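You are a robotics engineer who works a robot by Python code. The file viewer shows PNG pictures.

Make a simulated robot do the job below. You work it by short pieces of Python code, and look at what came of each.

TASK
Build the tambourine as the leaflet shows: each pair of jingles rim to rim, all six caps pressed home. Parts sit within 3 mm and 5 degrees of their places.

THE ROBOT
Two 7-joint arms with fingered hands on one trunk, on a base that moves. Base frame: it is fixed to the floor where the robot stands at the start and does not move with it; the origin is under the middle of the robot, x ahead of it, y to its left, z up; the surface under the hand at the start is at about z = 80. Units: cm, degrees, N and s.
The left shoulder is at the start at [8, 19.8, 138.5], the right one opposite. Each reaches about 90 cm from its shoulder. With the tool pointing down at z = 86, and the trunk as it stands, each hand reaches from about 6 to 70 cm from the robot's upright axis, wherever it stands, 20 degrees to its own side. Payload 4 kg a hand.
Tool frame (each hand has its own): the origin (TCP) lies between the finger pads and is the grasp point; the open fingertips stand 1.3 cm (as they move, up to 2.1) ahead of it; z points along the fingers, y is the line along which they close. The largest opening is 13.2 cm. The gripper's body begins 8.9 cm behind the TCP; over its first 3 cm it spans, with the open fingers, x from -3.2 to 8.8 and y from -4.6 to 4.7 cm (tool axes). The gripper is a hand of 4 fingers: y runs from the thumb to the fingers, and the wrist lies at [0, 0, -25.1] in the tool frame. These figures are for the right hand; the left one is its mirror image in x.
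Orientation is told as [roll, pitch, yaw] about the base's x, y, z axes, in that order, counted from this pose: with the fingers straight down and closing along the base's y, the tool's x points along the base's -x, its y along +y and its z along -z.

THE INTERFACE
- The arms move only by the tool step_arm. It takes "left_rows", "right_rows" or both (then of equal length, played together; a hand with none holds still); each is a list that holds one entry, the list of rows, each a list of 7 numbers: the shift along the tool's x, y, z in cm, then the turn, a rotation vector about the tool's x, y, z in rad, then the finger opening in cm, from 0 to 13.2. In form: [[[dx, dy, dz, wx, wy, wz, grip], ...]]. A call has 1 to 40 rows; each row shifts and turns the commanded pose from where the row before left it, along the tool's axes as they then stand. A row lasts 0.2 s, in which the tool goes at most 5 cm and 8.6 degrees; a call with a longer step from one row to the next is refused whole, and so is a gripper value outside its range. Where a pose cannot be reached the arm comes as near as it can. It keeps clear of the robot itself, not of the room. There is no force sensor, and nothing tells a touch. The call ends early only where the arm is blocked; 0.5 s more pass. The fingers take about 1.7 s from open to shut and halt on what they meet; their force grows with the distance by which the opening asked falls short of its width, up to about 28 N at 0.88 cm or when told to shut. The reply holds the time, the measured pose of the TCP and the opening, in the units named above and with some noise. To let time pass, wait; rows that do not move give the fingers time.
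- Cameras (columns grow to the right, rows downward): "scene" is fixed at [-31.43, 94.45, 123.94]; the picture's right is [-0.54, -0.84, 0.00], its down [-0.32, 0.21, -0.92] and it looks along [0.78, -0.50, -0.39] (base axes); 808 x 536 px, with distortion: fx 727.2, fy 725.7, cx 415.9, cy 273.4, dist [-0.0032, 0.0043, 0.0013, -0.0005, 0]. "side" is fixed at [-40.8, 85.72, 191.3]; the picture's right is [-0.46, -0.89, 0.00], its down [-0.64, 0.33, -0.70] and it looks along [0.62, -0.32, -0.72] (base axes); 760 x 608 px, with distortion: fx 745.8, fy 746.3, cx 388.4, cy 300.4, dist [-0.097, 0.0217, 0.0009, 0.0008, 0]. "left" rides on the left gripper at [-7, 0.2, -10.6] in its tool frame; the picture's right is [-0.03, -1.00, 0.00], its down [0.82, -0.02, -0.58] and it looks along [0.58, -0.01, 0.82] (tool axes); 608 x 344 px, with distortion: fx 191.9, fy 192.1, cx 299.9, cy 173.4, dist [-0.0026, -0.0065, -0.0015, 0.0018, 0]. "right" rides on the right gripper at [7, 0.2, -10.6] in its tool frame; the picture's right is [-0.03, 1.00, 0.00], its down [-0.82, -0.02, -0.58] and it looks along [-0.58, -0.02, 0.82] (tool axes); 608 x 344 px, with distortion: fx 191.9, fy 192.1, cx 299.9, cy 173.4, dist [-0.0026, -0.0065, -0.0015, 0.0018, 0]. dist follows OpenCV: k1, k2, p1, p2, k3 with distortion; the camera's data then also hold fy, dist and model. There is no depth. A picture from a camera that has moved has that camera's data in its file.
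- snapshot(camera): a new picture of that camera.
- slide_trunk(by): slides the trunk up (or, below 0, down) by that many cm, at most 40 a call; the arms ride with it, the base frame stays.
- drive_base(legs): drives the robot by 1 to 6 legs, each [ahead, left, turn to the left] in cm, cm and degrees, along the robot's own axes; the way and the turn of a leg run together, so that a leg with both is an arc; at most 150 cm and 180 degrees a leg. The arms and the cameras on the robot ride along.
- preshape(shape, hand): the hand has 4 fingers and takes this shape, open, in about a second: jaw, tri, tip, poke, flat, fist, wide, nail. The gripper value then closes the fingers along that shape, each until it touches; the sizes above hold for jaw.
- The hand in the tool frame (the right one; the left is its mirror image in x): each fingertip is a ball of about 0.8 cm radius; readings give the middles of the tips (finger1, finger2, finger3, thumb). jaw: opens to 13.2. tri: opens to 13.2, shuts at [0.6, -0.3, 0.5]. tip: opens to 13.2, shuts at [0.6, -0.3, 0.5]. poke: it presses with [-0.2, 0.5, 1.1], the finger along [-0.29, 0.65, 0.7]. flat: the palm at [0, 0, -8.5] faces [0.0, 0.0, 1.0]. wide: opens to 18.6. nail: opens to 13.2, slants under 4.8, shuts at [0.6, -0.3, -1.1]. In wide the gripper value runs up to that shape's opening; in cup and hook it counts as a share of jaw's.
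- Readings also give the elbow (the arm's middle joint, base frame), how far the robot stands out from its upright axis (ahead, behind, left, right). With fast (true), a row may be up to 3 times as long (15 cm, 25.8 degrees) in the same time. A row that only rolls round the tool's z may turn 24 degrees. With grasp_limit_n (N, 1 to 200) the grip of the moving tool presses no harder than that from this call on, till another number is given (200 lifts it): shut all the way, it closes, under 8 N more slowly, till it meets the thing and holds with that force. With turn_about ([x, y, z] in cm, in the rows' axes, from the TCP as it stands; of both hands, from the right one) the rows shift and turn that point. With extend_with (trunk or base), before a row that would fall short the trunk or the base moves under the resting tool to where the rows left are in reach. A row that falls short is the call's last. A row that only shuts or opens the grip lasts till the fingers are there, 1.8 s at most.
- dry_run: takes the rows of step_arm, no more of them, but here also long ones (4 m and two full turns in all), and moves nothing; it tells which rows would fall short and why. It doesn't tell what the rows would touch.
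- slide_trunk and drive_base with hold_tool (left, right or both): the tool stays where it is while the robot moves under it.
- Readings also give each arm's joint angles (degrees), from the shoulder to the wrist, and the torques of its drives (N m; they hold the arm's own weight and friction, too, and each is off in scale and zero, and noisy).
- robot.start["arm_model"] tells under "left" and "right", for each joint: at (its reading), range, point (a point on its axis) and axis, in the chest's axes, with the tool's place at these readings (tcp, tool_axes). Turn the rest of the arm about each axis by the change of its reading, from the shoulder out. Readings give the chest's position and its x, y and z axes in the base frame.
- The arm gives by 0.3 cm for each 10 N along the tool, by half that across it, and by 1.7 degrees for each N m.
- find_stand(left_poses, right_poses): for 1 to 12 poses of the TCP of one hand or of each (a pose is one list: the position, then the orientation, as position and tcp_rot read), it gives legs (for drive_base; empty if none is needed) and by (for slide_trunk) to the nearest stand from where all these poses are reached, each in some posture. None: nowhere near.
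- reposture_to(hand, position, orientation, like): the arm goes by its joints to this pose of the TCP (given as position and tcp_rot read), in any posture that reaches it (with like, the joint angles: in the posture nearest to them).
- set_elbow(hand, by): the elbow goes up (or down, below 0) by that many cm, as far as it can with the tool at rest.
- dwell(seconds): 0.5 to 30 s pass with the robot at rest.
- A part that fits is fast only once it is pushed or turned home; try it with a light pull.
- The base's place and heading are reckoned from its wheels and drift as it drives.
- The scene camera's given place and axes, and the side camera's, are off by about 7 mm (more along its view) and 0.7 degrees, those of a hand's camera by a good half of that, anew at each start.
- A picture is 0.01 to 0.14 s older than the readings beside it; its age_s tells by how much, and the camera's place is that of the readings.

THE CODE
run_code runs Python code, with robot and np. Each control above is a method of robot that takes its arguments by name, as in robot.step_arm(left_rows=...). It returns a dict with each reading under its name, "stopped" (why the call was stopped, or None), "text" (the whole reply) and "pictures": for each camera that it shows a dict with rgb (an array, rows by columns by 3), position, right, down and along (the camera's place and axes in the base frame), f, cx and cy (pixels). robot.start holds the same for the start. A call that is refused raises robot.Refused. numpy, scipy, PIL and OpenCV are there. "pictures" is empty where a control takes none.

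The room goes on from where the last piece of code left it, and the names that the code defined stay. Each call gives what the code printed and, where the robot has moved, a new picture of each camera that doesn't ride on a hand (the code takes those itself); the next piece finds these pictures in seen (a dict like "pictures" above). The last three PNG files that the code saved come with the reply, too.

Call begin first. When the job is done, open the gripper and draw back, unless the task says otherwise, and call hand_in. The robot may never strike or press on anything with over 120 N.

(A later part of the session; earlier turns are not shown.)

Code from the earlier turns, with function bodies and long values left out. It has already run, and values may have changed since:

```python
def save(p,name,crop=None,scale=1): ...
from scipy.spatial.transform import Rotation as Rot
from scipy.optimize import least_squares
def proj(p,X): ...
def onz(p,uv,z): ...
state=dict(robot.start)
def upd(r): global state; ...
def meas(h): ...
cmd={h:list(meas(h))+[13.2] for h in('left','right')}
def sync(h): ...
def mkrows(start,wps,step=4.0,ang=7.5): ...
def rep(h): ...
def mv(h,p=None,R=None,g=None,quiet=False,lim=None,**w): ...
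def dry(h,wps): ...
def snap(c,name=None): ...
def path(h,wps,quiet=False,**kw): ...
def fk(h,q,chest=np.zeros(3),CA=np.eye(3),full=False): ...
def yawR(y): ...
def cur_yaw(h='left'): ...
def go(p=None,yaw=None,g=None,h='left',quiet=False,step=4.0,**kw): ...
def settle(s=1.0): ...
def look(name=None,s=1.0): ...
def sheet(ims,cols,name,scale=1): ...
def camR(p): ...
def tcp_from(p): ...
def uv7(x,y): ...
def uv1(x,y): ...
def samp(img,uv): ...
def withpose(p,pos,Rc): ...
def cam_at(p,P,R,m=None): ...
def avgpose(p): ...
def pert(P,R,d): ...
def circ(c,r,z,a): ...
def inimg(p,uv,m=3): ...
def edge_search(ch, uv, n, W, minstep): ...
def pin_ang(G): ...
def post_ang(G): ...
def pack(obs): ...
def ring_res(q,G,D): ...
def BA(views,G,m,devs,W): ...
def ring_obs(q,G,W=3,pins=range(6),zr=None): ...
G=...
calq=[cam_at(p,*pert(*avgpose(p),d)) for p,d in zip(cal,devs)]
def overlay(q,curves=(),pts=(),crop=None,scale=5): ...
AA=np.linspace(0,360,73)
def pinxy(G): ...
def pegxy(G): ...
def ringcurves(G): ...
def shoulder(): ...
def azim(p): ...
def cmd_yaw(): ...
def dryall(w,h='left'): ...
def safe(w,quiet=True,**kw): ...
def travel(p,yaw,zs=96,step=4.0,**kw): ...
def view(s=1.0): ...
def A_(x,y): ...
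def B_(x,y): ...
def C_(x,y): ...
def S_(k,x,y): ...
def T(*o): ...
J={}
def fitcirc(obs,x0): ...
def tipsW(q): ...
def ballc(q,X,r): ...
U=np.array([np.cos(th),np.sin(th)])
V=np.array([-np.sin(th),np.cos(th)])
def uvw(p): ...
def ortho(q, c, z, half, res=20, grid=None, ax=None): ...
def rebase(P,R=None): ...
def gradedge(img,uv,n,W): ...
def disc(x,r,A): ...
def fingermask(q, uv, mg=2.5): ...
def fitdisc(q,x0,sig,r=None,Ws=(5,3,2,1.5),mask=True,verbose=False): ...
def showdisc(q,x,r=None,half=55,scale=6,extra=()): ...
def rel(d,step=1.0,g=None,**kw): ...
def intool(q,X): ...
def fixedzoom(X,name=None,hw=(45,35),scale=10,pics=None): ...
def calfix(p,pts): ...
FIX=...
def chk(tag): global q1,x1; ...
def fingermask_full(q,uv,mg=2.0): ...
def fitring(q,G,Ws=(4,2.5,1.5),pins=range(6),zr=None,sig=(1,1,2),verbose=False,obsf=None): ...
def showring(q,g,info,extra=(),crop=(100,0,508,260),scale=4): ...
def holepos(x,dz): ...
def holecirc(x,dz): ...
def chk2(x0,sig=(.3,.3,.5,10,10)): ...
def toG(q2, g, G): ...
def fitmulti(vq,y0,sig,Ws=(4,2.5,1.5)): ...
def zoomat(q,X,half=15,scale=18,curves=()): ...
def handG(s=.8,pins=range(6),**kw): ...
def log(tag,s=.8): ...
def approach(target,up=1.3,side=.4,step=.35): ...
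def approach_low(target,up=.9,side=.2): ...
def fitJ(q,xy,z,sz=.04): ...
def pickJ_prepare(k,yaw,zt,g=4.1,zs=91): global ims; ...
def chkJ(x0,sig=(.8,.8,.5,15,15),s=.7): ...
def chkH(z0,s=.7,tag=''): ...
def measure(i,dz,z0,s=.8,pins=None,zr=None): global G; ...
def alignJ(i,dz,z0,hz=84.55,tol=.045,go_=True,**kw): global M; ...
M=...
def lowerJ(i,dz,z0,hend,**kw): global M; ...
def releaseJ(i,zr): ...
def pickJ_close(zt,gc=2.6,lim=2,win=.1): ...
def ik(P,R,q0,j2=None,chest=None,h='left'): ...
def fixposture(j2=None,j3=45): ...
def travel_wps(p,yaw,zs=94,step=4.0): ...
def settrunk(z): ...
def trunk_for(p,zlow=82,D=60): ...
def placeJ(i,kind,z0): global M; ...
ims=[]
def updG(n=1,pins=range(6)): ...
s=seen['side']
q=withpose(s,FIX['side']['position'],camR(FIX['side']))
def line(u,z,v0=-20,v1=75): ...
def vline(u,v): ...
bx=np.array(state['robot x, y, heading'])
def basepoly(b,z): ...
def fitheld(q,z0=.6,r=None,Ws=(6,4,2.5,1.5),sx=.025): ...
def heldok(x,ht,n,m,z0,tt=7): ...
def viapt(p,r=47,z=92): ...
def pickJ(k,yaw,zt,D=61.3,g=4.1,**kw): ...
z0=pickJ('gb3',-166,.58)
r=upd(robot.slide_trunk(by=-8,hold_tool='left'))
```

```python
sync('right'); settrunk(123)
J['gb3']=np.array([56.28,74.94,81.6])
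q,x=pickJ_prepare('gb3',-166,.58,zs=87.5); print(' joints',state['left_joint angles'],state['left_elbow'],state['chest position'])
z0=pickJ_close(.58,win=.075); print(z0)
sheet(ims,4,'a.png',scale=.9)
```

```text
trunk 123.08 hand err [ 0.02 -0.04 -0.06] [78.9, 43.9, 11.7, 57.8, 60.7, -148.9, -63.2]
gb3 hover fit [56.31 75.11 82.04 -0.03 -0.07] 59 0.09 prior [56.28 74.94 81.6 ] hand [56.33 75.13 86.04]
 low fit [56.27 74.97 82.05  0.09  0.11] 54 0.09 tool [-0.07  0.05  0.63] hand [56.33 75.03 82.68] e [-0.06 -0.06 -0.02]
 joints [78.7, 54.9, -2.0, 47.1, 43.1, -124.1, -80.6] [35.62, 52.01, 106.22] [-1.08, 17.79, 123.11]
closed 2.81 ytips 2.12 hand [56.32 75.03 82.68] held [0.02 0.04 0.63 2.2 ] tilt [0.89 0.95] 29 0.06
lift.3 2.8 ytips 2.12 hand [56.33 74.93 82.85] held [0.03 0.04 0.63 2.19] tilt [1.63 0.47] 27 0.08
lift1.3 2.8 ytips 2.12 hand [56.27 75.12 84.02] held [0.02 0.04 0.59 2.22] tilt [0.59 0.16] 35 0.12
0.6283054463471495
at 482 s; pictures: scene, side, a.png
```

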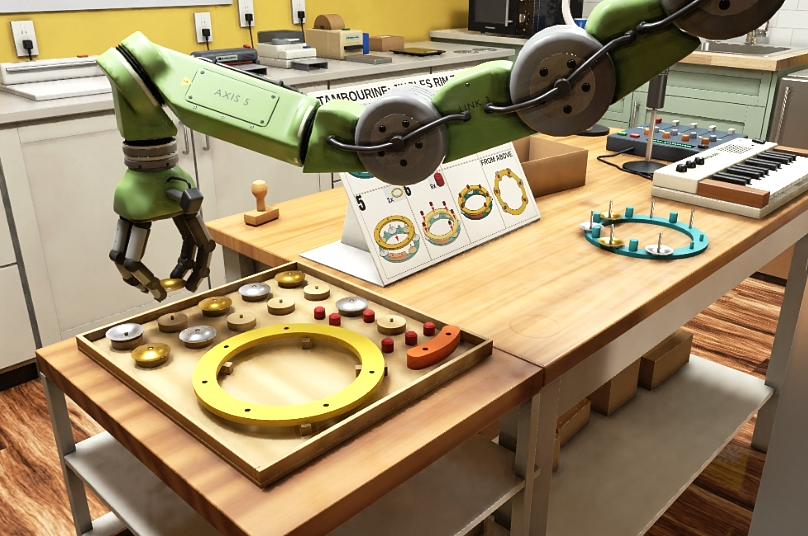

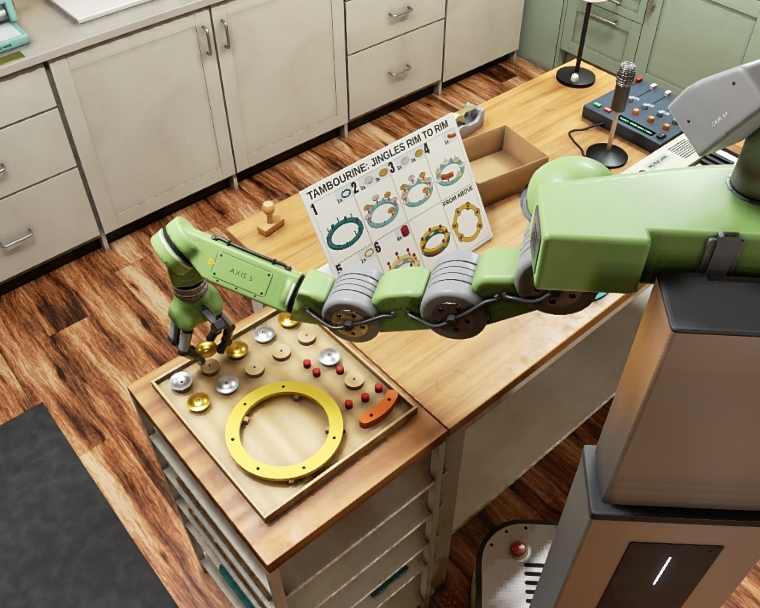

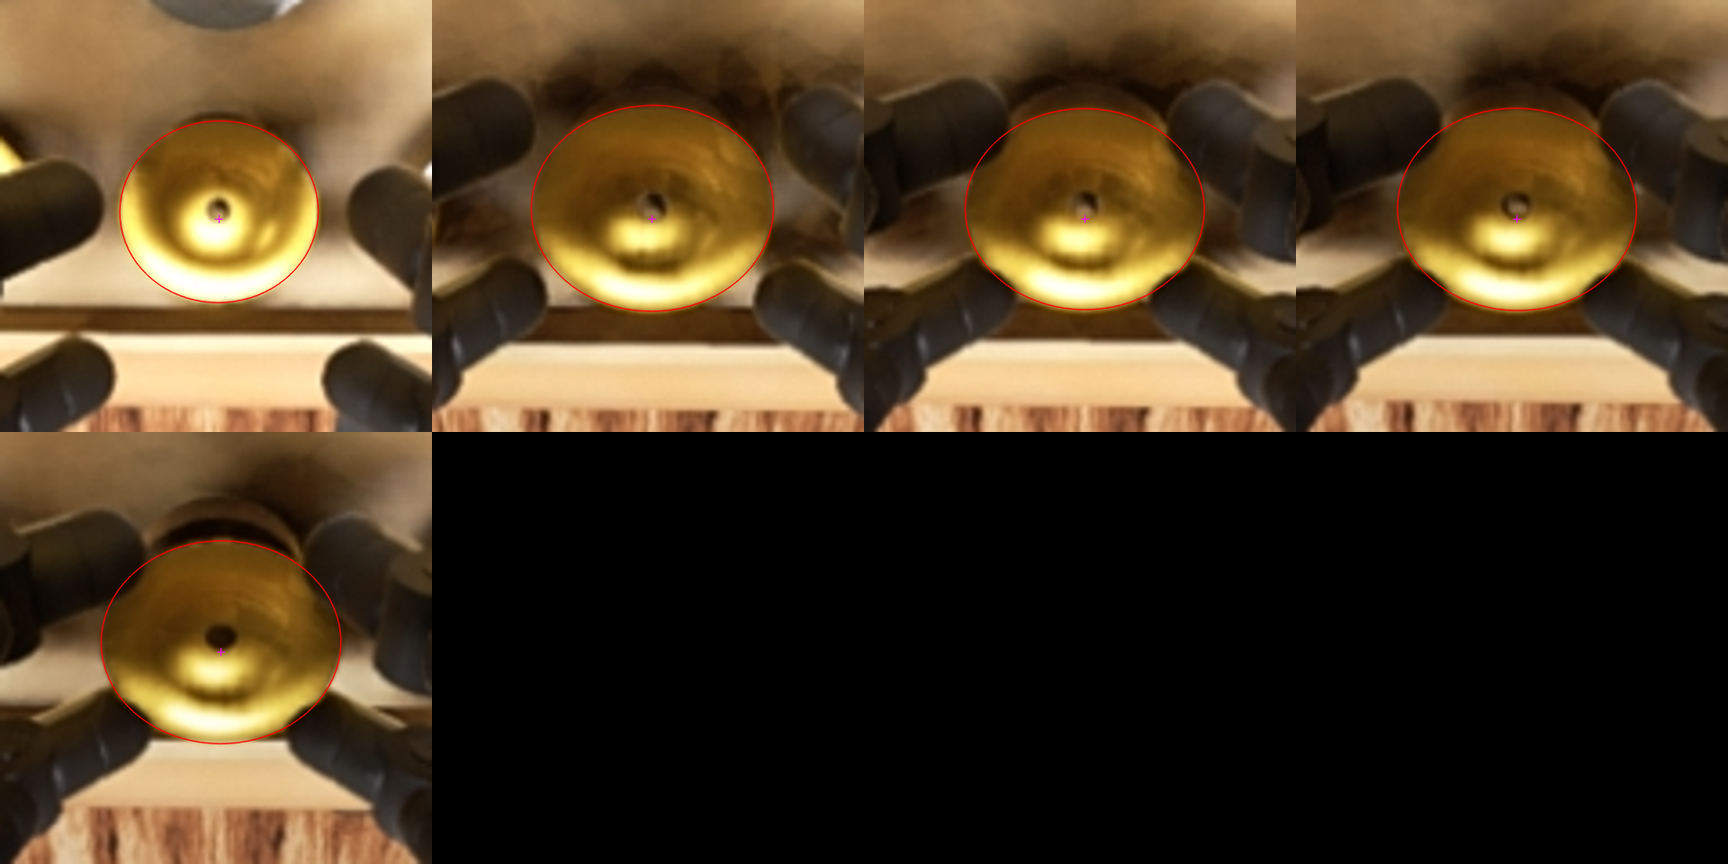

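```python
for z in(80,85): print(z,uvw(onz(calq[0],np.array([(140,50),(325,410),(245,350),(100,45)])/2.5,z)).ravel())
print(uvw(pinxy(G)).ravel())
def raise_trunk_ride(by):
    p0=meas('left')[0]; upd(robot.slide_trunk(by=float(by))); sync('right'); cmd['left'][0]=cmd['left'][0]+[0,0,meas('left')[0][2]-p0[2]]
raise_trunk_ride(5)
safe([dict(p=viapt(J['gb3'],53,92),step=2.5)]); settrunk(139.5)
ims=[]; x,ht,n,m=chkH(z0); assert heldok(x,ht,n,m,z0)
print(placeJ(5,'b',z0))
sheet(ims,4,'a.png',scale=.9)
```

```text
80 [ 35.4  -39.58  52.48 -39.7   48.66 -42.33  35.13 -41.3 ]
85 [ 35.68 -34.5   49.21 -34.59  46.19 -36.67  35.48 -35.86]
[ 39.89  -8.62  47.35  -6.55  53.73 -10.94  54.47 -18.65  49.04 -24.17  41.32 -23.55]
 trunk 138.55 hand err [-0.24 -0.11 -0.12] [78.8, 26.5, 19.6, 55.7, 44.9, -127.1, -78.8]
 2.79 ytips 2.12 hand [51.38 69.83 91.87] held [0.02 0.02 0.68 2.21] tilt [-0.2   3.71] 34 0.06
 trunk 136.85 hand err [-0.17 -0.13 -0.46] [-24.6, 21.0, 31.9, 43.8, 40.4, -119.4, -9.8]
 grip 2.79 held [0.02 0.   0.53 2.2 ] tilt [-1.73  1.55] 25 0.13 | hole z 85.74 pin-hole [0.19 0.01] | ring [-0.01 -0.03  0.17 -0.03] sd [0.01 0.01 0.08] 0.07
 grip 2.79 held [ 0.04 -0.05  0.58  2.16] tilt [-1.5  -1.47] 28 0.13 | hole z 84.69 pin-hole [-0.09 -0.05] | ring [ 0.03 -0.05  0.19  0.02] sd [0.01 0.01 0.08] 0.06
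 grip 2.79 held [ 0.04 -0.01  0.59  2.16] tilt [4.09 0.44] 26 0.12 | hole z 84.52 pin-hole [0.03 0.04] | ring [-0.02 -0.16  0.24  0.  ] sd [0.01 0.01 0.08] 0.07
 grip 2.79 held [ 0.03 -0.04  0.56  2.17] tilt [-2.37  0.09] 27 0.12 | hole z 84.58 pin-hole [0.11 0.03] | ring [-0.04 -0.05  0.2   0.1 ] sd [0.01 0.01 0.08] 0.06
 grip 2.79 held [ 0.04 -0.01  0.51  2.16] tilt [ 2.81 -1.45] 26 0.14 | hole z 84.72 pin-hole [-0.05  0.02] | ring [-0.   -0.06  0.22 -0.01] sd [0.01 0.01 0.08] 0.07
 grip 2.79 held [0.04 0.03 0.6  2.16] tilt [ 5.98 -0.6 ] 30 0.09 | hole z 84.46 pin-hole [ 0.01 -0.05] | ring [-0.01 -0.12  0.24  0.04] sd [0.01 0.01 0.08] 0.07
 grip 2.79 held [0.04 0.02 0.62 2.16] tilt [ 6.59 -0.47] 29 0.08 | hole z 84.53 pin-hole [0.01 0.02] | ring [-0.03 -0.02  0.27 -0.06] sd [0.01 0.01 0.08] 0.04
 grip 2.79 held [0.03 0.   0.69 2.18] tilt [6.73 2.88] 27 0.08 | hole z 83.52 pin-hole [-0.05 -0.11] | ring [-0.14 -0.03 -0.03  0.  ] sd [0.01 0.01 0.08] 0.07
 grip 2.79 held [0.02 0.06 0.5  2.21] tilt [2.25 1.73] 33 0.08 | hole z 82.53 pin-hole [-0.04  0.04] | ring [-0.13 -0.09 -0.11  0.04] sd [0.   0.01 0.08] 0.07
 grip 2.79 held [0.03 0.08 0.51 2.2 ] tilt [1.22 1.12] 37 0.06 | hole z 80.98 pin-hole [0.02 0.08] | ring [-0.08 -0.15  0.18  0.08] sd [0.   0.01 0.08] 0.07
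placed 5 [ 0.06 -0.02] [81.07  7.94 -2.57] 40 0.07
 trunk 138.76 hand err [-0.2  -0.19 -0.52] [-24.6, 21.2, 33.4, 39.9, 38.5, -116.0, -11.7]
True
at 527 s; pictures: scene, side, a.png
```

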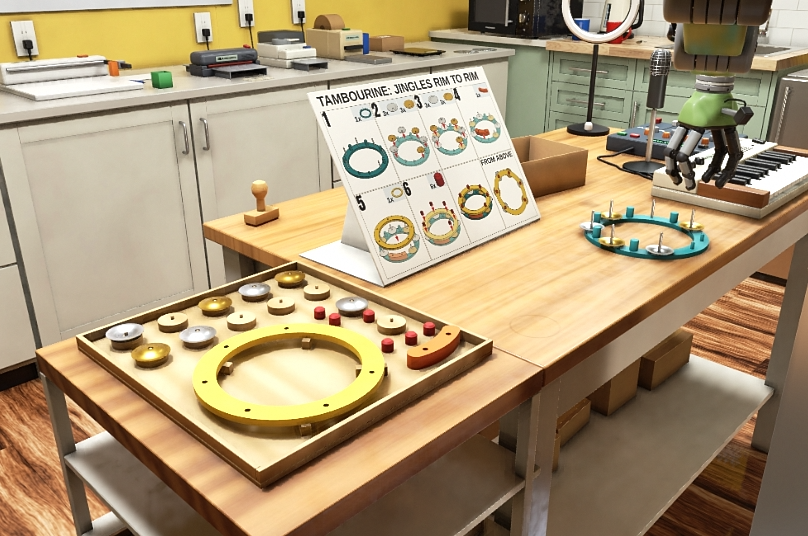

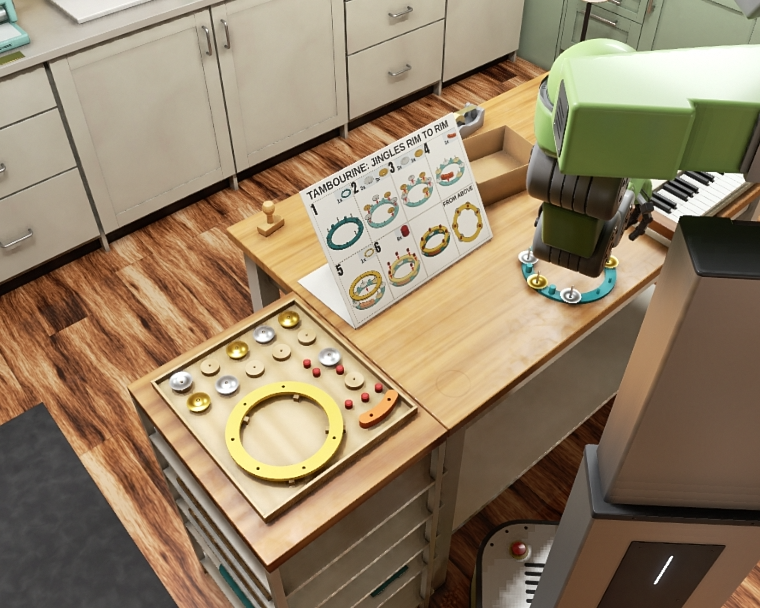

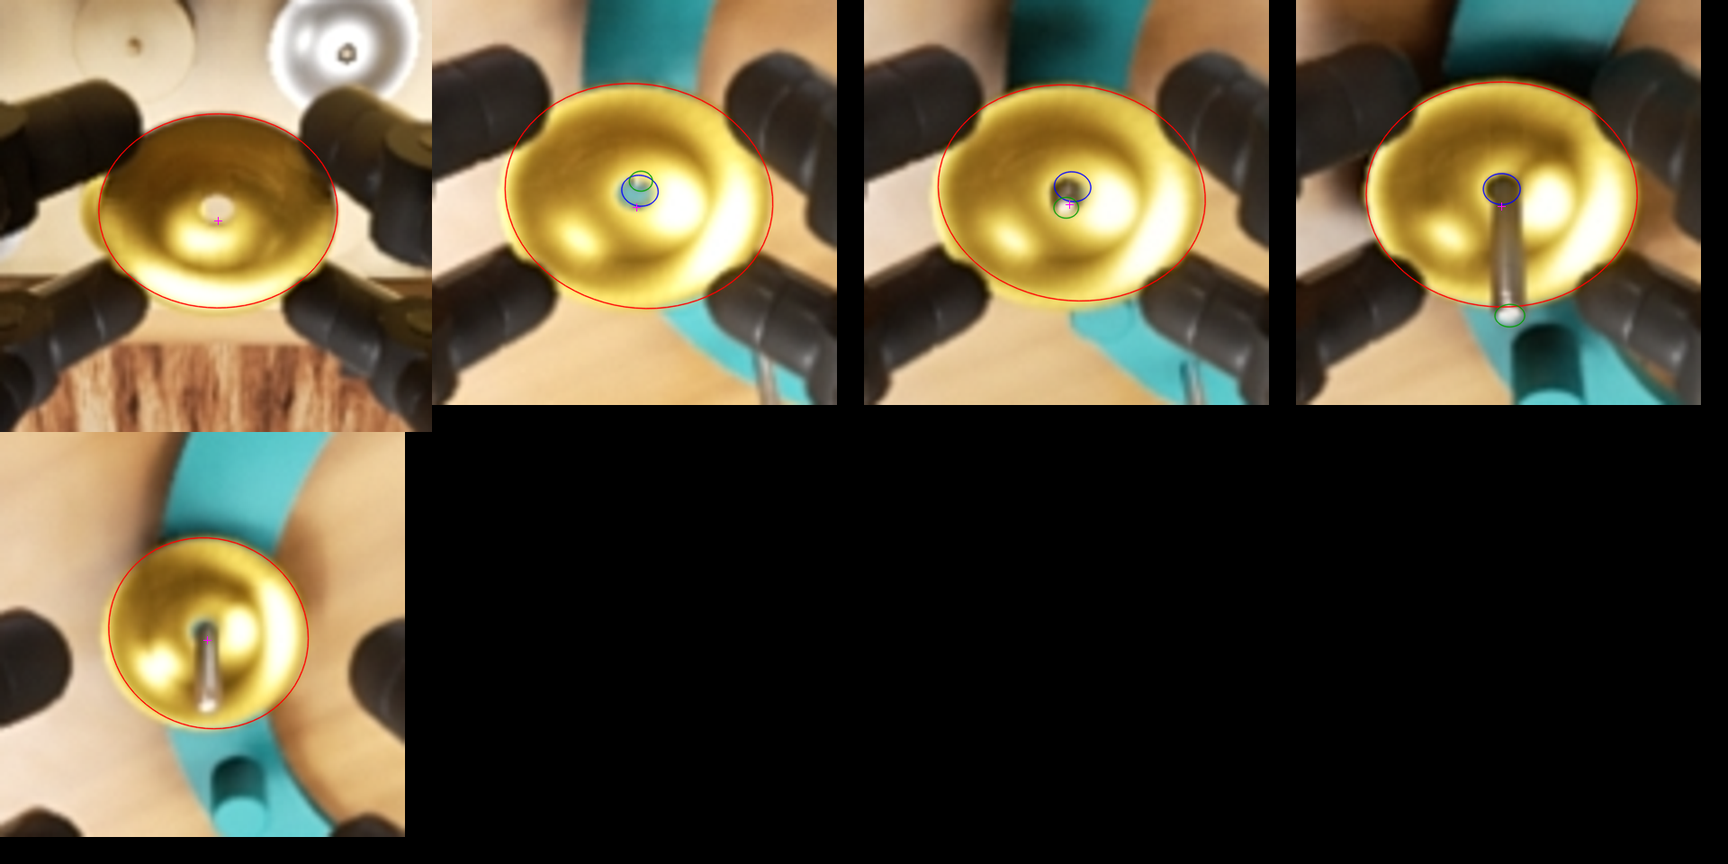

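```python
def fithole(q,hT,Ws=(3,2,1.3)):
    P,R=q['base']; img=q['rgb'].astype(float); A=np.arange(0,360,10.); y=np.r_[hT[:2],.32]; y0=y.copy()
    def C(y,A): return P+circ(y[:2],y[2],hT[2],A)@R.T
    for W in Ws:
        uv=proj(q,C(y,A)); c=uv.mean(0); n=uv-c; n/=np.linalg.norm(n,axis=1,keepdims=True)
        off,ok,b=gradedge(img,uv,n,W); e=uv+off[:,None]*n
        def f(v):
            a=((proj(q,C(v,A[ok]))-e[ok])*n[ok]).sum(1)/.3
            return np.r_[np.sign(a)*np.sqrt(np.log1p(a*a)),(v-y0)/np.array([.1,.1,.03])]
        y=least_squares(f,y).x
    res=((proj(q,C(y,A[ok]))-e[ok])*n[ok]).sum(1)
    return np.r_[y[:2],hT[2]],y[2],int((abs(res)<.4).sum())
HT=None
def measure(i,dz,z0,s=.8,pins=None,zr=None,first=False):
    global HT
    q=view(s); q2,g,info=fitring(q,G,pins=[j for j in range(6) if j!=i] if pins is None else pins,zr=zr)
    P,R=q2['base']
    x,ht,n,m=fitheld(q2,z0)
    if first: HT=np.array([.02,.03,z0-dz])
    hT,hr,hn=fithole(q2,HT)
    if first: HT=hT
    h=P+R@HT; d=pinxy(g)[i]-h[:2]
    print(' rim',ht,x[3:].round(0),n,'| hole',hT,round(hr,2),hn,'| z',round(h[2],2),'pin-hole',d,'| ring',info['x'][:4],round(info['mad'],2))
    xr=np.r_[P+R@(HT+[0,0,dz]),0,0]
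    im=showdisc(q2,xr,half=50,scale=4.5,extra=[(circ(h,.32,h[2],AA),1),(circ(pinxy(g)[i],.2,G['ztop'],AA),2)])
    ok=n>=20 and np.abs(x[3:]).max()<11 and abs(ht[2]-z0)<.25 and info['mad']<.15 and (not first or (hn>=24 and np.linalg.norm(hT[:2]-[.02,.03])<.13))
    return dict(q=q2,g=g,x=x,ht=ht,h=h,d=d,im=im,info=info,ok=ok)
def alignJ(i,dz,z0,hz=84.55,tol=.045,go_=False,**kw):
    global M
    M=measure(i,dz,z0,first=True,**kw); ims.append(M['im'])
    if not M['ok']: return False
    tgt=cmd['left'][0]+np.r_[M['d'],hz+.1-M['h'][2]]
    for it in range(7):
        approach(tgt,up=1.0); M=measure(i,dz,z0,**kw)
        if not M['ok']: ims.append(M['im']); return False
        if np.linalg.norm(M['d'])<tol and abs(M['h'][2]-hz)<.2: break
        tgt=tgt+np.r_[M['d']*(.9 if it==0 else .6),(hz-M['h'][2])*.7]
    ims.append(M['im']); return np.linalg.norm(M['d'])<tol*1.4
mv('left',g=4.1,quiet=True)
travel(viapt(J['sb3'],50,92),-166,zs=92); rebase(view()['base'][0])
safe([dict(p=viapt(J['sb3'],58,88),step=3)]); settrunk(124)
safe([dict(p=viapt(J['sb3'],61.5,86.5),step=2)]); settrunk(115)
rep('left'); print(state['chest position'],state['left_elbow'])
print(dryall([dict(p=[*(J['sb3'][:2]+[.35,.2]),86]),dict(p=[*(J['sb3'][:2]+[.35,.2]),82.4])]))
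```

```text
trunk 132.09 hand err [-0.18  0.05  0.09] [83.6, 39.5, 19.2, 37.6, 39.6, -118.1, -89.1]
 trunk 128.0 hand err [0.02 0.05 0.42] [83.5, 57.3, 3.4, 33.0, 37.4, -114.0, -91.3]
left t 545.1 p [53.28 79.29 86.92] rpy [-0.4, 0.1, -166.3] err [0.02 0.05 0.42] rot [ 0.41 -0.   -0.3 ] grip 4.19 q [83.5, 57.3, 3.4, 33.0, 37.4, -114.0, -91.3]
[-0.94, 17.63, 128.0] [34.5, 54.81, 113.94]
left hand would fall short: row 1, 2 (row 1: the arm is stretched; short by 1.2 cm and 0.0 degrees; the last pose is in reach with the trunk moved by -10.0 cm; with extend_with the robot looks for a place from which the rows are in reach)
left fingertips at the last pose, as now bent (base frame): [[53.9, 78.1, 82.3], [57.4, 78.9, 82.3], [56.1, 84.5, 82.3], [52.5, 83.6, 82.3]]
at 545 s; pictures: scene, side
```

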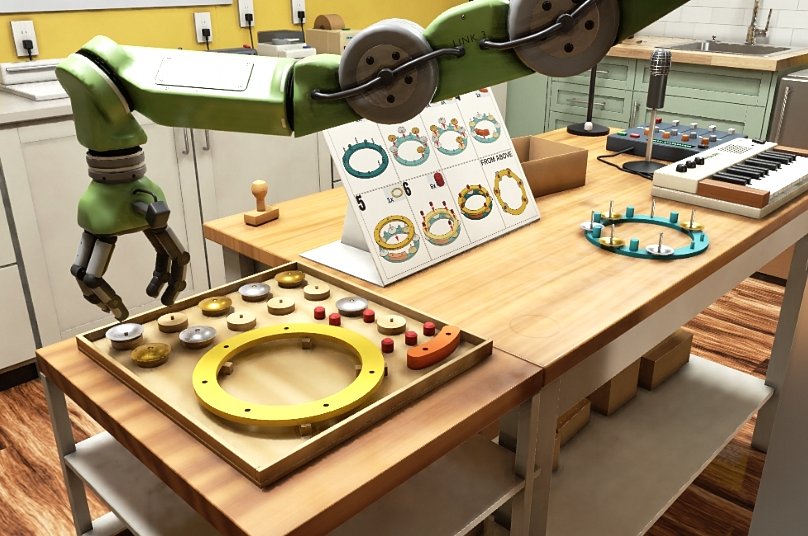

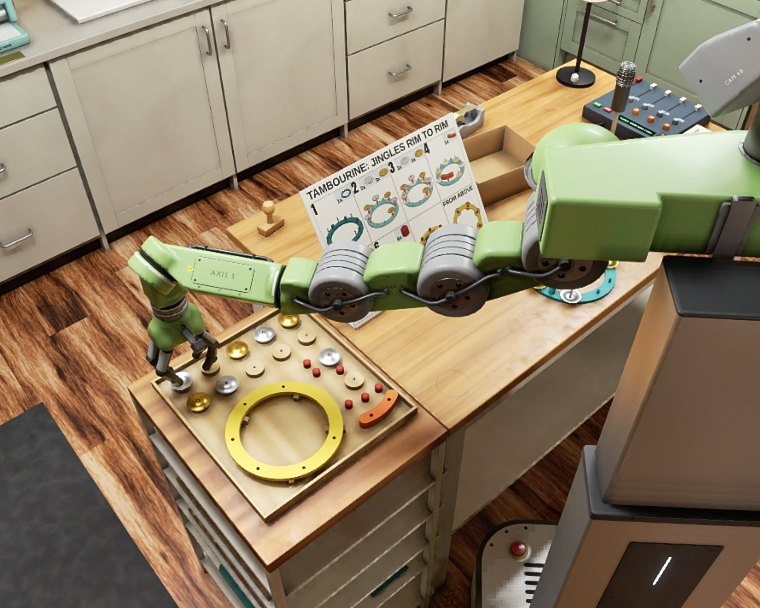

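```python
def extra(r): return [l for l in r['text'].split('\n') if not any(l.startswith(k) for k in('time_s','left_','right_','trunk travel','robot x','stands out','chest ','left joints allow'))]
def settrunk(z):
    for it in range(8):
        c0=state['chest position'][2]
        by=float(np.clip(z-c0,-5,min(5,state['trunk travel left (down, up)'][1]-.2)))
        if abs(by)<1: break
        r=upd(robot.slide_trunk(by=by,hold_tool='left')); sync('right')
        if extra(r): print(extra(r))
        if abs(state['chest position'][2]-c0)<.5 or np.linalg.norm(meas('left')[0]-cmd['left'][0])>1: break
    print(' trunk',state['chest position'][2],'hand err',meas('left')[0]-cmd['left'][0],state['left_joint angles'])
settrunk(114)
print(state['left_elbow'],state['right_position'])
print(dryall([dict(p=[*(J['sb3'][:2]+[.35,.2]),86]),dict(p=[*(J['sb3'][:2]+[.35,.2]),82.4])]))
```

```text
trunk 114.83 hand err [-0.    0.09  0.45] [83.6, 58.6, 14.5, 37.8, 56.1, -143.2, -72.7]
[35.1, 55.4, 104.61] [11.69, -38.85, 76.01]
every row is in reach
left fingertips at the last pose, as now bent (base frame): [[53.9, 78.1, 82.3], [57.4, 78.9, 82.3], [56.1, 84.5, 82.2], [52.5, 83.6, 82.3]]
at 550 s; pictures: scene, side
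```

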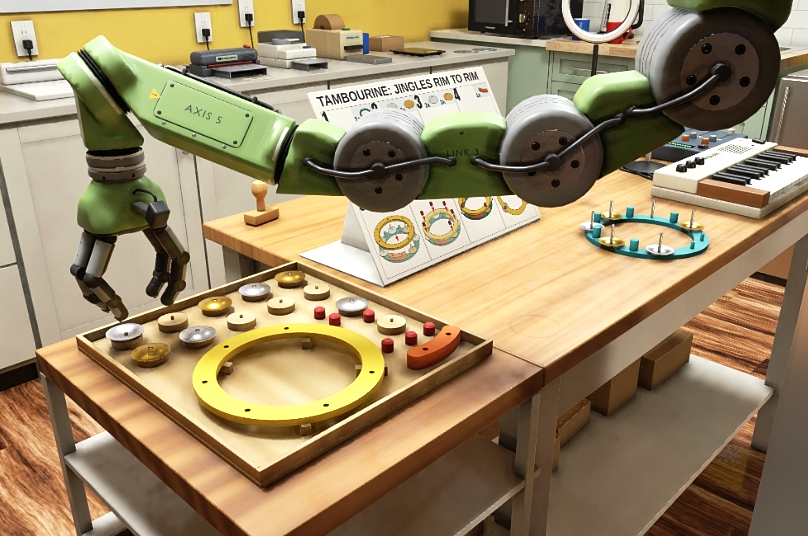

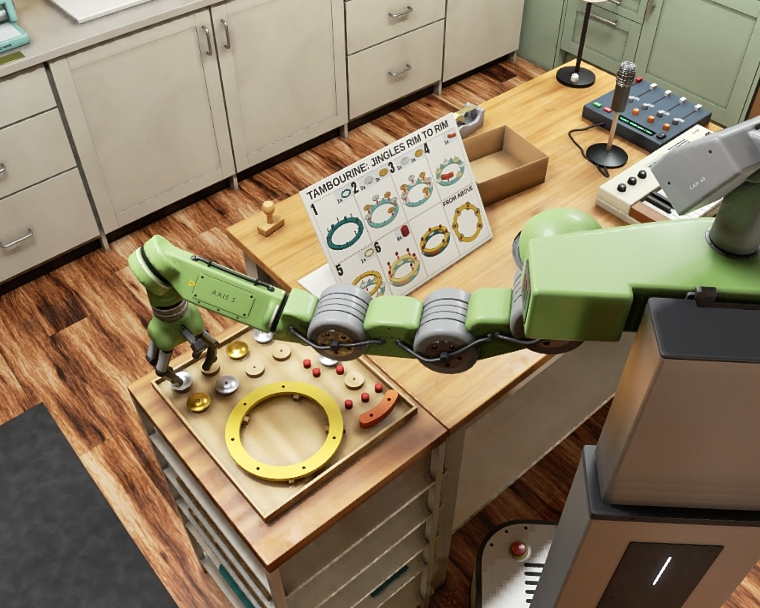

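```python
J['sb3']=np.array([54.78,81.0,81.6])
rebase(view(.5)['base'][0])
q,x=pickJ_prepare('sb3',-166,.58,g=3.85,zs=86); print(' joints',state['left_joint angles'],state['left_elbow'],state['chest position'])
z0=pickJ_close(.58,win=.075); print(z0)
sheet(ims,4,'a.png',scale=.9)
```

```text
sb3 hover fit [54.77 81.09 82.1   0.16 -0.16] 66 0.09 prior [54.78 81.   81.6 ] hand [54.82 80.99 86.03]
 low fit [54.79 81.05 82.05 -0.03 -0.16] 62 0.07 tool [-0.04  0.03  0.57] hand [54.81 81.08 82.62] e [-0.03 -0.03  0.04]
 joints [83.4, 71.0, -2.3, 30.5, 42.1, -122.4, -86.5] [35.8, 56.33, 106.58] [-0.89, 17.66, 114.84]
closed 2.86 ytips 2.05 hand [54.81 81.07 82.62] held [0.02 0.02 0.6  2.21] tilt [-1.07  0.96] 35 0.07
lift.3 2.83 ytips 2.05 hand [54.71 81.05 82.94] held [0.02 0.03 0.6  2.22] tilt [-0.86  1.78] 35 0.06
lift1.3 2.83 ytips 2.05 hand [54.7  81.07 83.93] held [0.01 0.01 0.68 2.25] tilt [-0.94  5.18] 36 0.15
0.5974906631058396
at 562 s; pictures: scene, side, a.png
```

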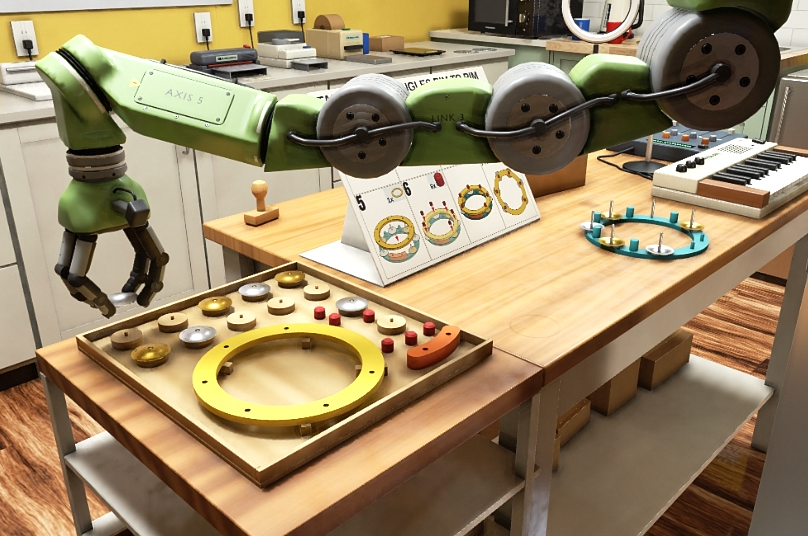

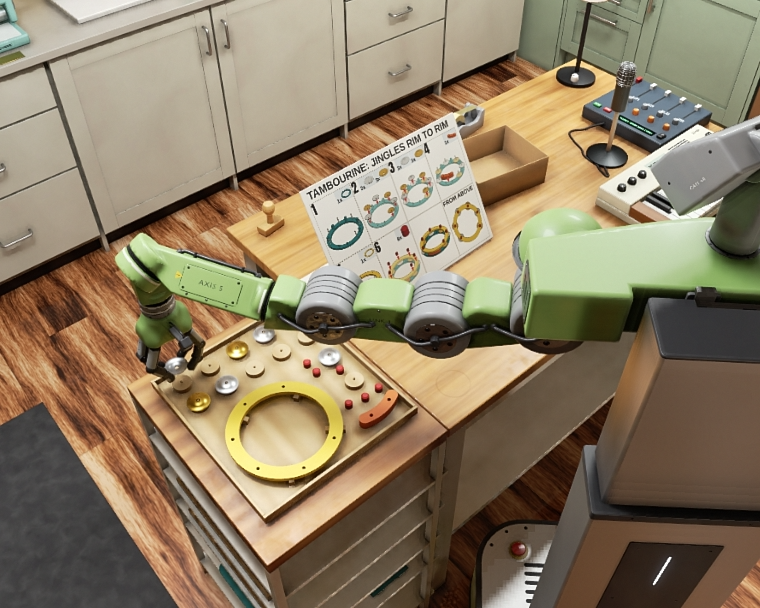

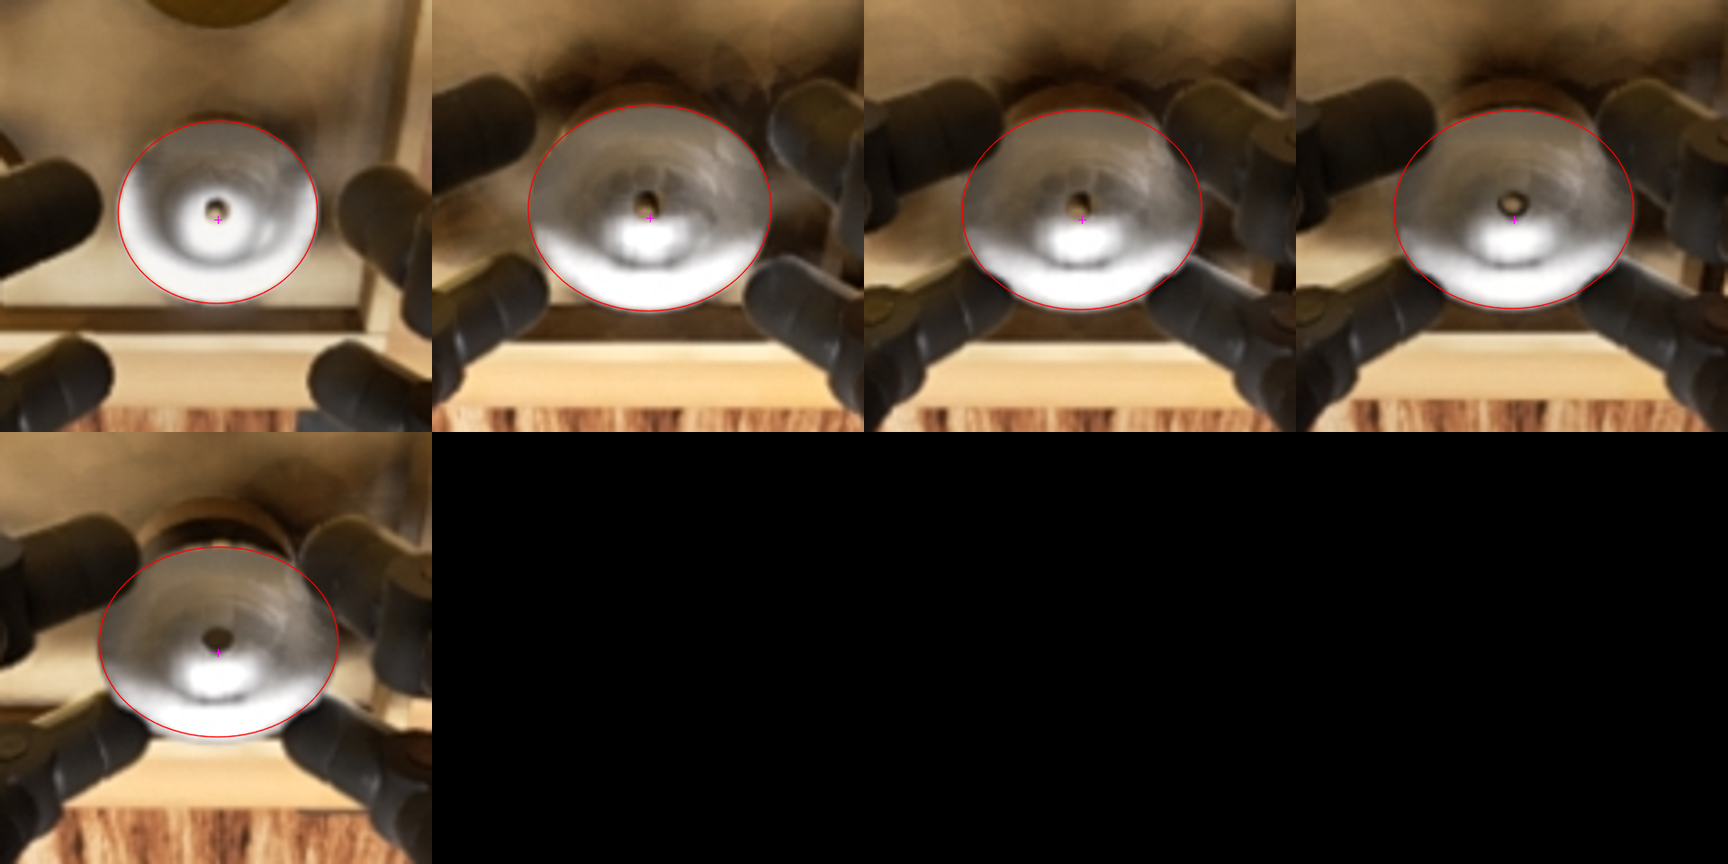

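```python
raise_trunk_ride(5)
safe([dict(p=viapt(J['sb3'],61,92),step=1.5)]); settrunk(129)
safe([dict(p=viapt(J['sb3'],53,92),step=2)]); settrunk(139.5)
ims=[]; x,ht,n,m=chkH(z0); assert heldok(x,ht,n,m,z0)
rebase(view(.5)['base'][0])
print(placeJ(4,'b',z0))
sheet(ims,4,'a.png',scale=.9)
```

```text
trunk 128.76 hand err [-0.05 -0.02  0.13] [83.4, 52.6, 11.7, 37.6, 44.8, -126.9, -83.8]
 trunk 139.15 hand err [-0.19 -0.04  0.03] [83.5, 23.9, 26.2, 49.5, 42.6, -123.2, -86.1]
 2.82 ytips 2.05 hand [48.1  72.47 92.05] held [0.02 0.03 0.55 2.22] tilt [-1.23  2.71] 28 0.08
 trunk 128.63 hand err [-0.4   0.08 -0.53] [-17.6, 29.6, 39.8, 31.2, 44.0, -126.0, 36.6]
 rim [ 0.03 -0.04  0.57  2.18] [-3.  1.] 25 | hole [0.06 0.04 1.1 ] 0.3 28 | z 85.63 pin-hole [ 0.29 -0.25] | ring [ 0.05 -0.17  0.22 -0.  ] 0.06
 rim [ 0.03 -0.03  0.55  2.19] [-4.  1.] 32 | hole [0.05 0.04 1.1 ] 0.29 31 | z 84.64 pin-hole [0.05 0.08] | ring [ 0.04 -0.16  0.22 -0.02] 0.08
 rim [ 0.03 -0.04  0.57  2.18] [-3.  1.] 32 | hole [0.06 0.04 1.1 ] 0.29 30 | z 84.62 pin-hole [ 0.07 -0.01] | ring [ 0.09 -0.12  0.22 -0.06] 0.06
 rim [ 0.03 -0.03  0.57  2.18] [-3.  2.] 29 | hole [0.06 0.04 1.1 ] 0.3 30 | z 84.55 pin-hole [ 0.03 -0.1 ] | ring [ 0.08 -0.24  0.16 -0.03] 0.07
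 rim [ 0.03 -0.03  0.57  2.18] [-3.  2.] 29 | hole [0.06 0.04 1.1 ] 0.29 27 | z 84.56 pin-hole [-0.06 -0.04] | ring [-0.01 -0.26  0.15 -0.04] 0.08
 rim [ 0.03 -0.02  0.54  2.19] [-4.  1.] 34 | hole [0.05 0.04 1.1 ] 0.29 29 | z 84.55 pin-hole [ 0.03 -0.03] | ring [ 0.02 -0.24  0.16  0.01] 0.07
 rim [ 0.02 -0.09  0.8   2.21] [1. 5.] 5 | hole [-0.05 -0.01  1.1 ] 0.29 11 | z 83.63 pin-hole [-0.08  0.02] | ring [-0.01 -0.14  0.08 -0.01] 0.08
False
at 601 s; pictures: scene, side, a.png
```

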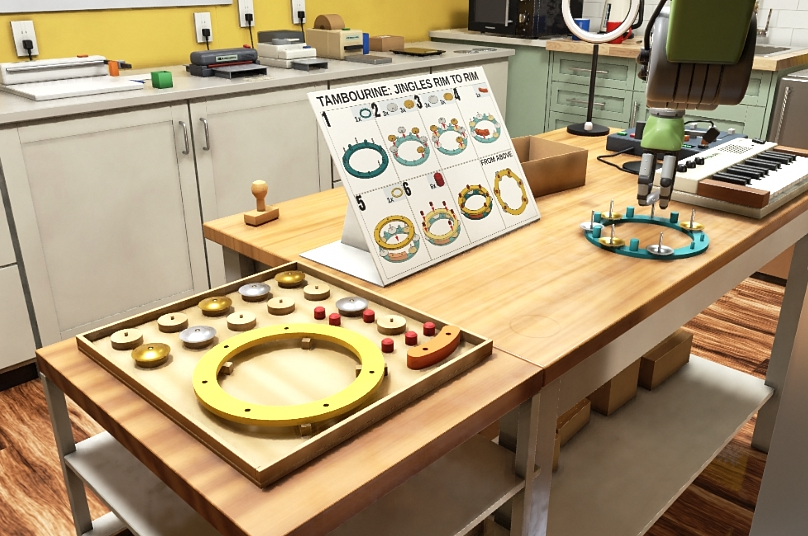

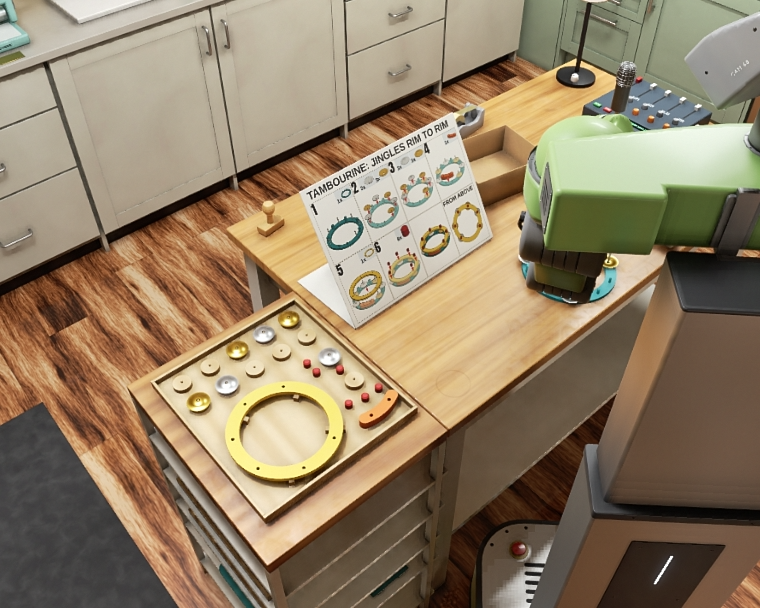

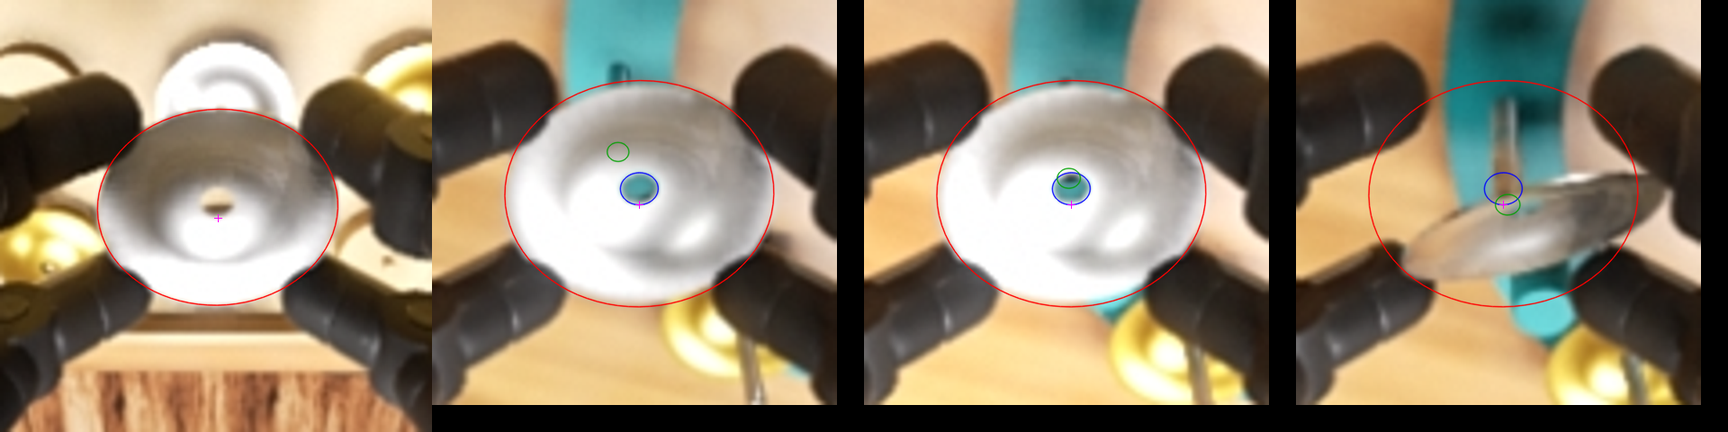

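```python
q2=M['q'];P,R=q2['base']; print(P,state['left_grip_width'],state['left_fingertips'],pinxy(M['g'])[4])
u=proj(q2,P)[0].astype(int)
save(overlay(q2,crop=(u[0]-50,u[1]-55,u[0]+50,u[1]+35),scale=12),'a.png'); print(u)
s=snap('scene'); uu=proj(FIX['scene'],np.r_[pinxy(G)[4],84])[0].astype(int)
save(s,'b.png',crop=(uu[0]-30,uu[1]-25,uu[0]+30,uu[1]+25),scale=16)
```

```text
[ 53.46 -11.66  84.73] 2.63 [[-1.8, 2.01, 0.45], [1.85, 1.98, 0.49], [1.76, -1.98, 0.36], [-1.91, -2.04, 0.44]] [ 53.45 -11.63]
[300 170]
at 601 s; pictures: a.png, b.png
```

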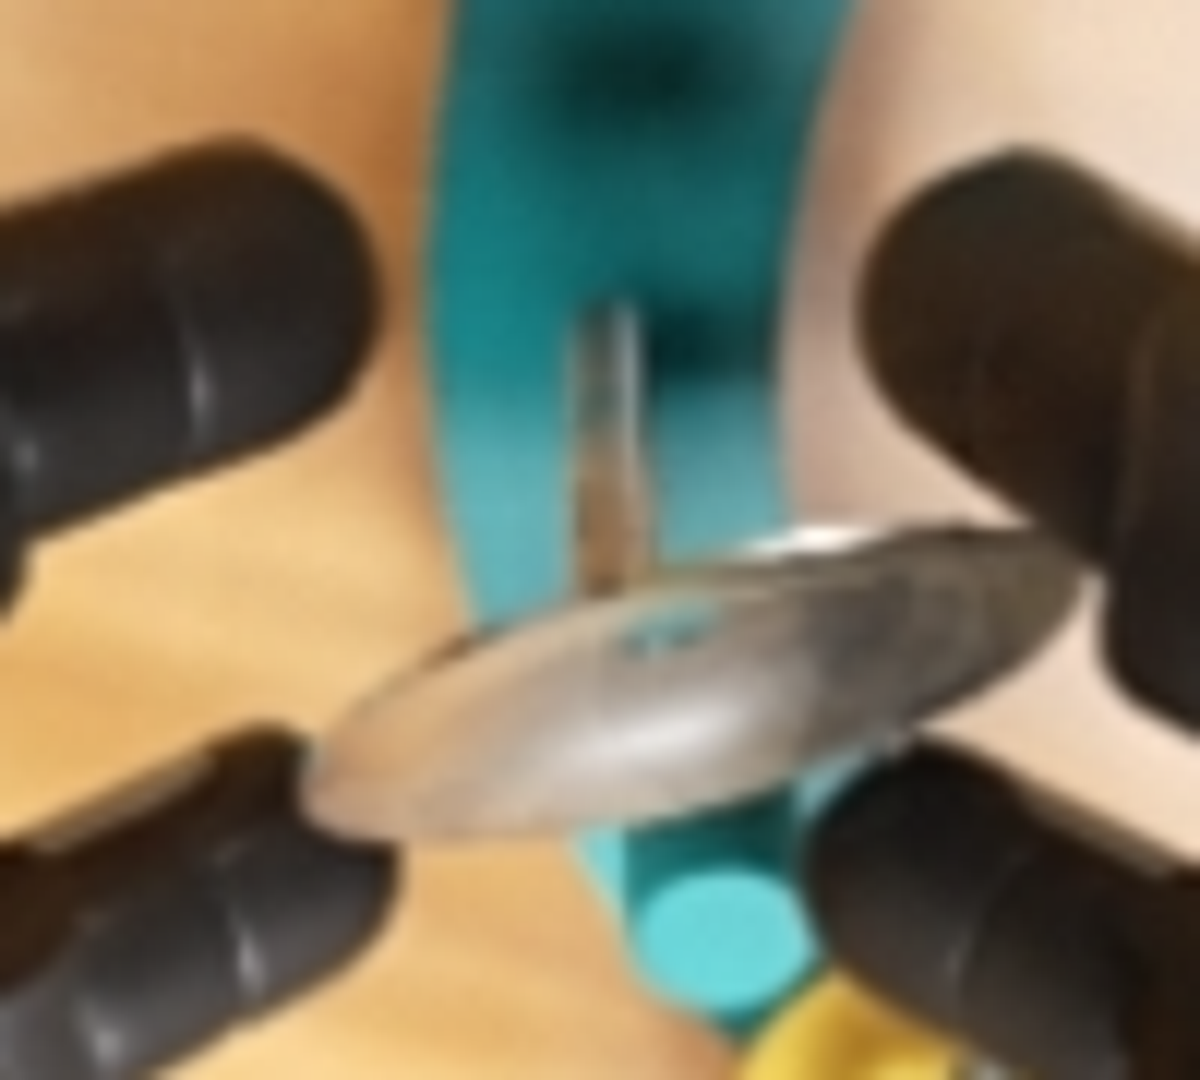

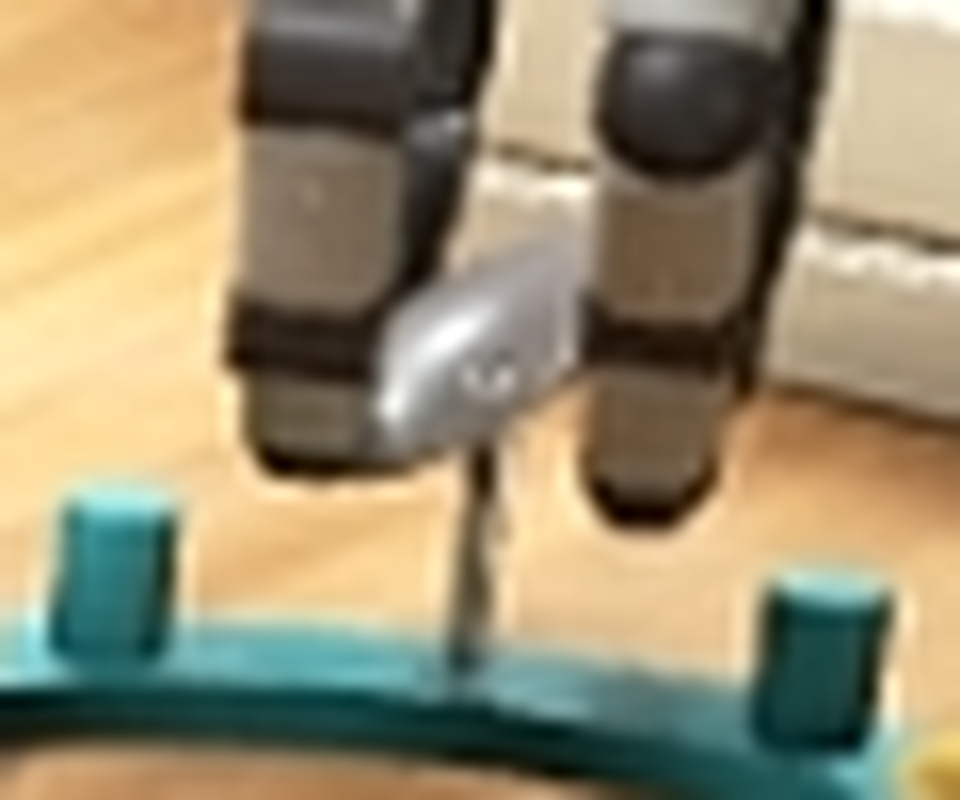

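```python
pts=np.array([(300,790),(330,735),(450,660),(600,603),(760,565),(940,535),(1070,545),(1060,620),(920,725),(750,795),(560,832),(380,838)])/12+[250-.5,115-.5]
def fe(x):
    c=proj(q2,disc(x,2.2,np.arange(0,360,.5))); return [np.linalg.norm(c-p_,axis=1).min() for p_ in pts]
for t0 in([-30,25],[-20,35],[-35,15]):
    s_=least_squares(fe,np.r_[P+[.3,.2,-.2],t0]); print(s_.x,np.round(s_.cost,2),holepos(s_.x,-.5),intool(q2,s_.x[:3]))
x,n,m=fitdisc(q2,s_.x,np.array([.3,.3,.3,5,5]),r=2.19,Ws=(2,1.5)); print(x,n,m,holepos(x,-.5),pinxy(M['g'])[4])
pc=[(circ(pinxy(M['g'])[4],.2,84.2,AA),2),(circ(pinxy(M['g'])[4],.24,83.9,AA),2)]
save(overlay(q2,[disc(x,2.19,AA),(holecirc(x,-.5),1)]+pc,crop=(250,115,350,205),scale=12),'a.png')
sq=withpose(s,FIX['scene']['position'],camR(FIX['scene']))
save(overlay(sq,[disc(x,2.19,AA),(holecirc(x,-.5),1)]+pc+ringcurves(M['g']),crop=(uu[0]-30,uu[1]-25,uu[0]+30,uu[1]+25),scale=16),'b.png')
nrm=Rot.from_rotvec(np.radians([x[3],x[4],0])).apply([0,0,1]); print('normal',nrm,'in tool',nrm@R)
```

```text
[ 53.47 -11.09  84.58 -33.64  21.27] 1.06 [ 53.3  -11.36  84.2 ] [ 0.33 -0.46  0.15]
[ 53.46 -11.09  84.59 -33.67  21.25] 1.07 [ 53.29 -11.36  84.2 ] [ 0.32 -0.47  0.14]
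[ 53.47 -11.09  84.58 -33.66  21.23] 1.06 [ 53.3  -11.36  84.19] [ 0.33 -0.46  0.15]
[ 53.58 -11.01  84.43 -32.97  20.85] 42 0.10315216260852218 [ 53.42 -11.27  84.04] [ 53.45 -11.63]
normal [0.34 0.53 0.78] in tool [ 0.58 -0.26 -0.77]
at 601 s; pictures: a.png, b.png
```

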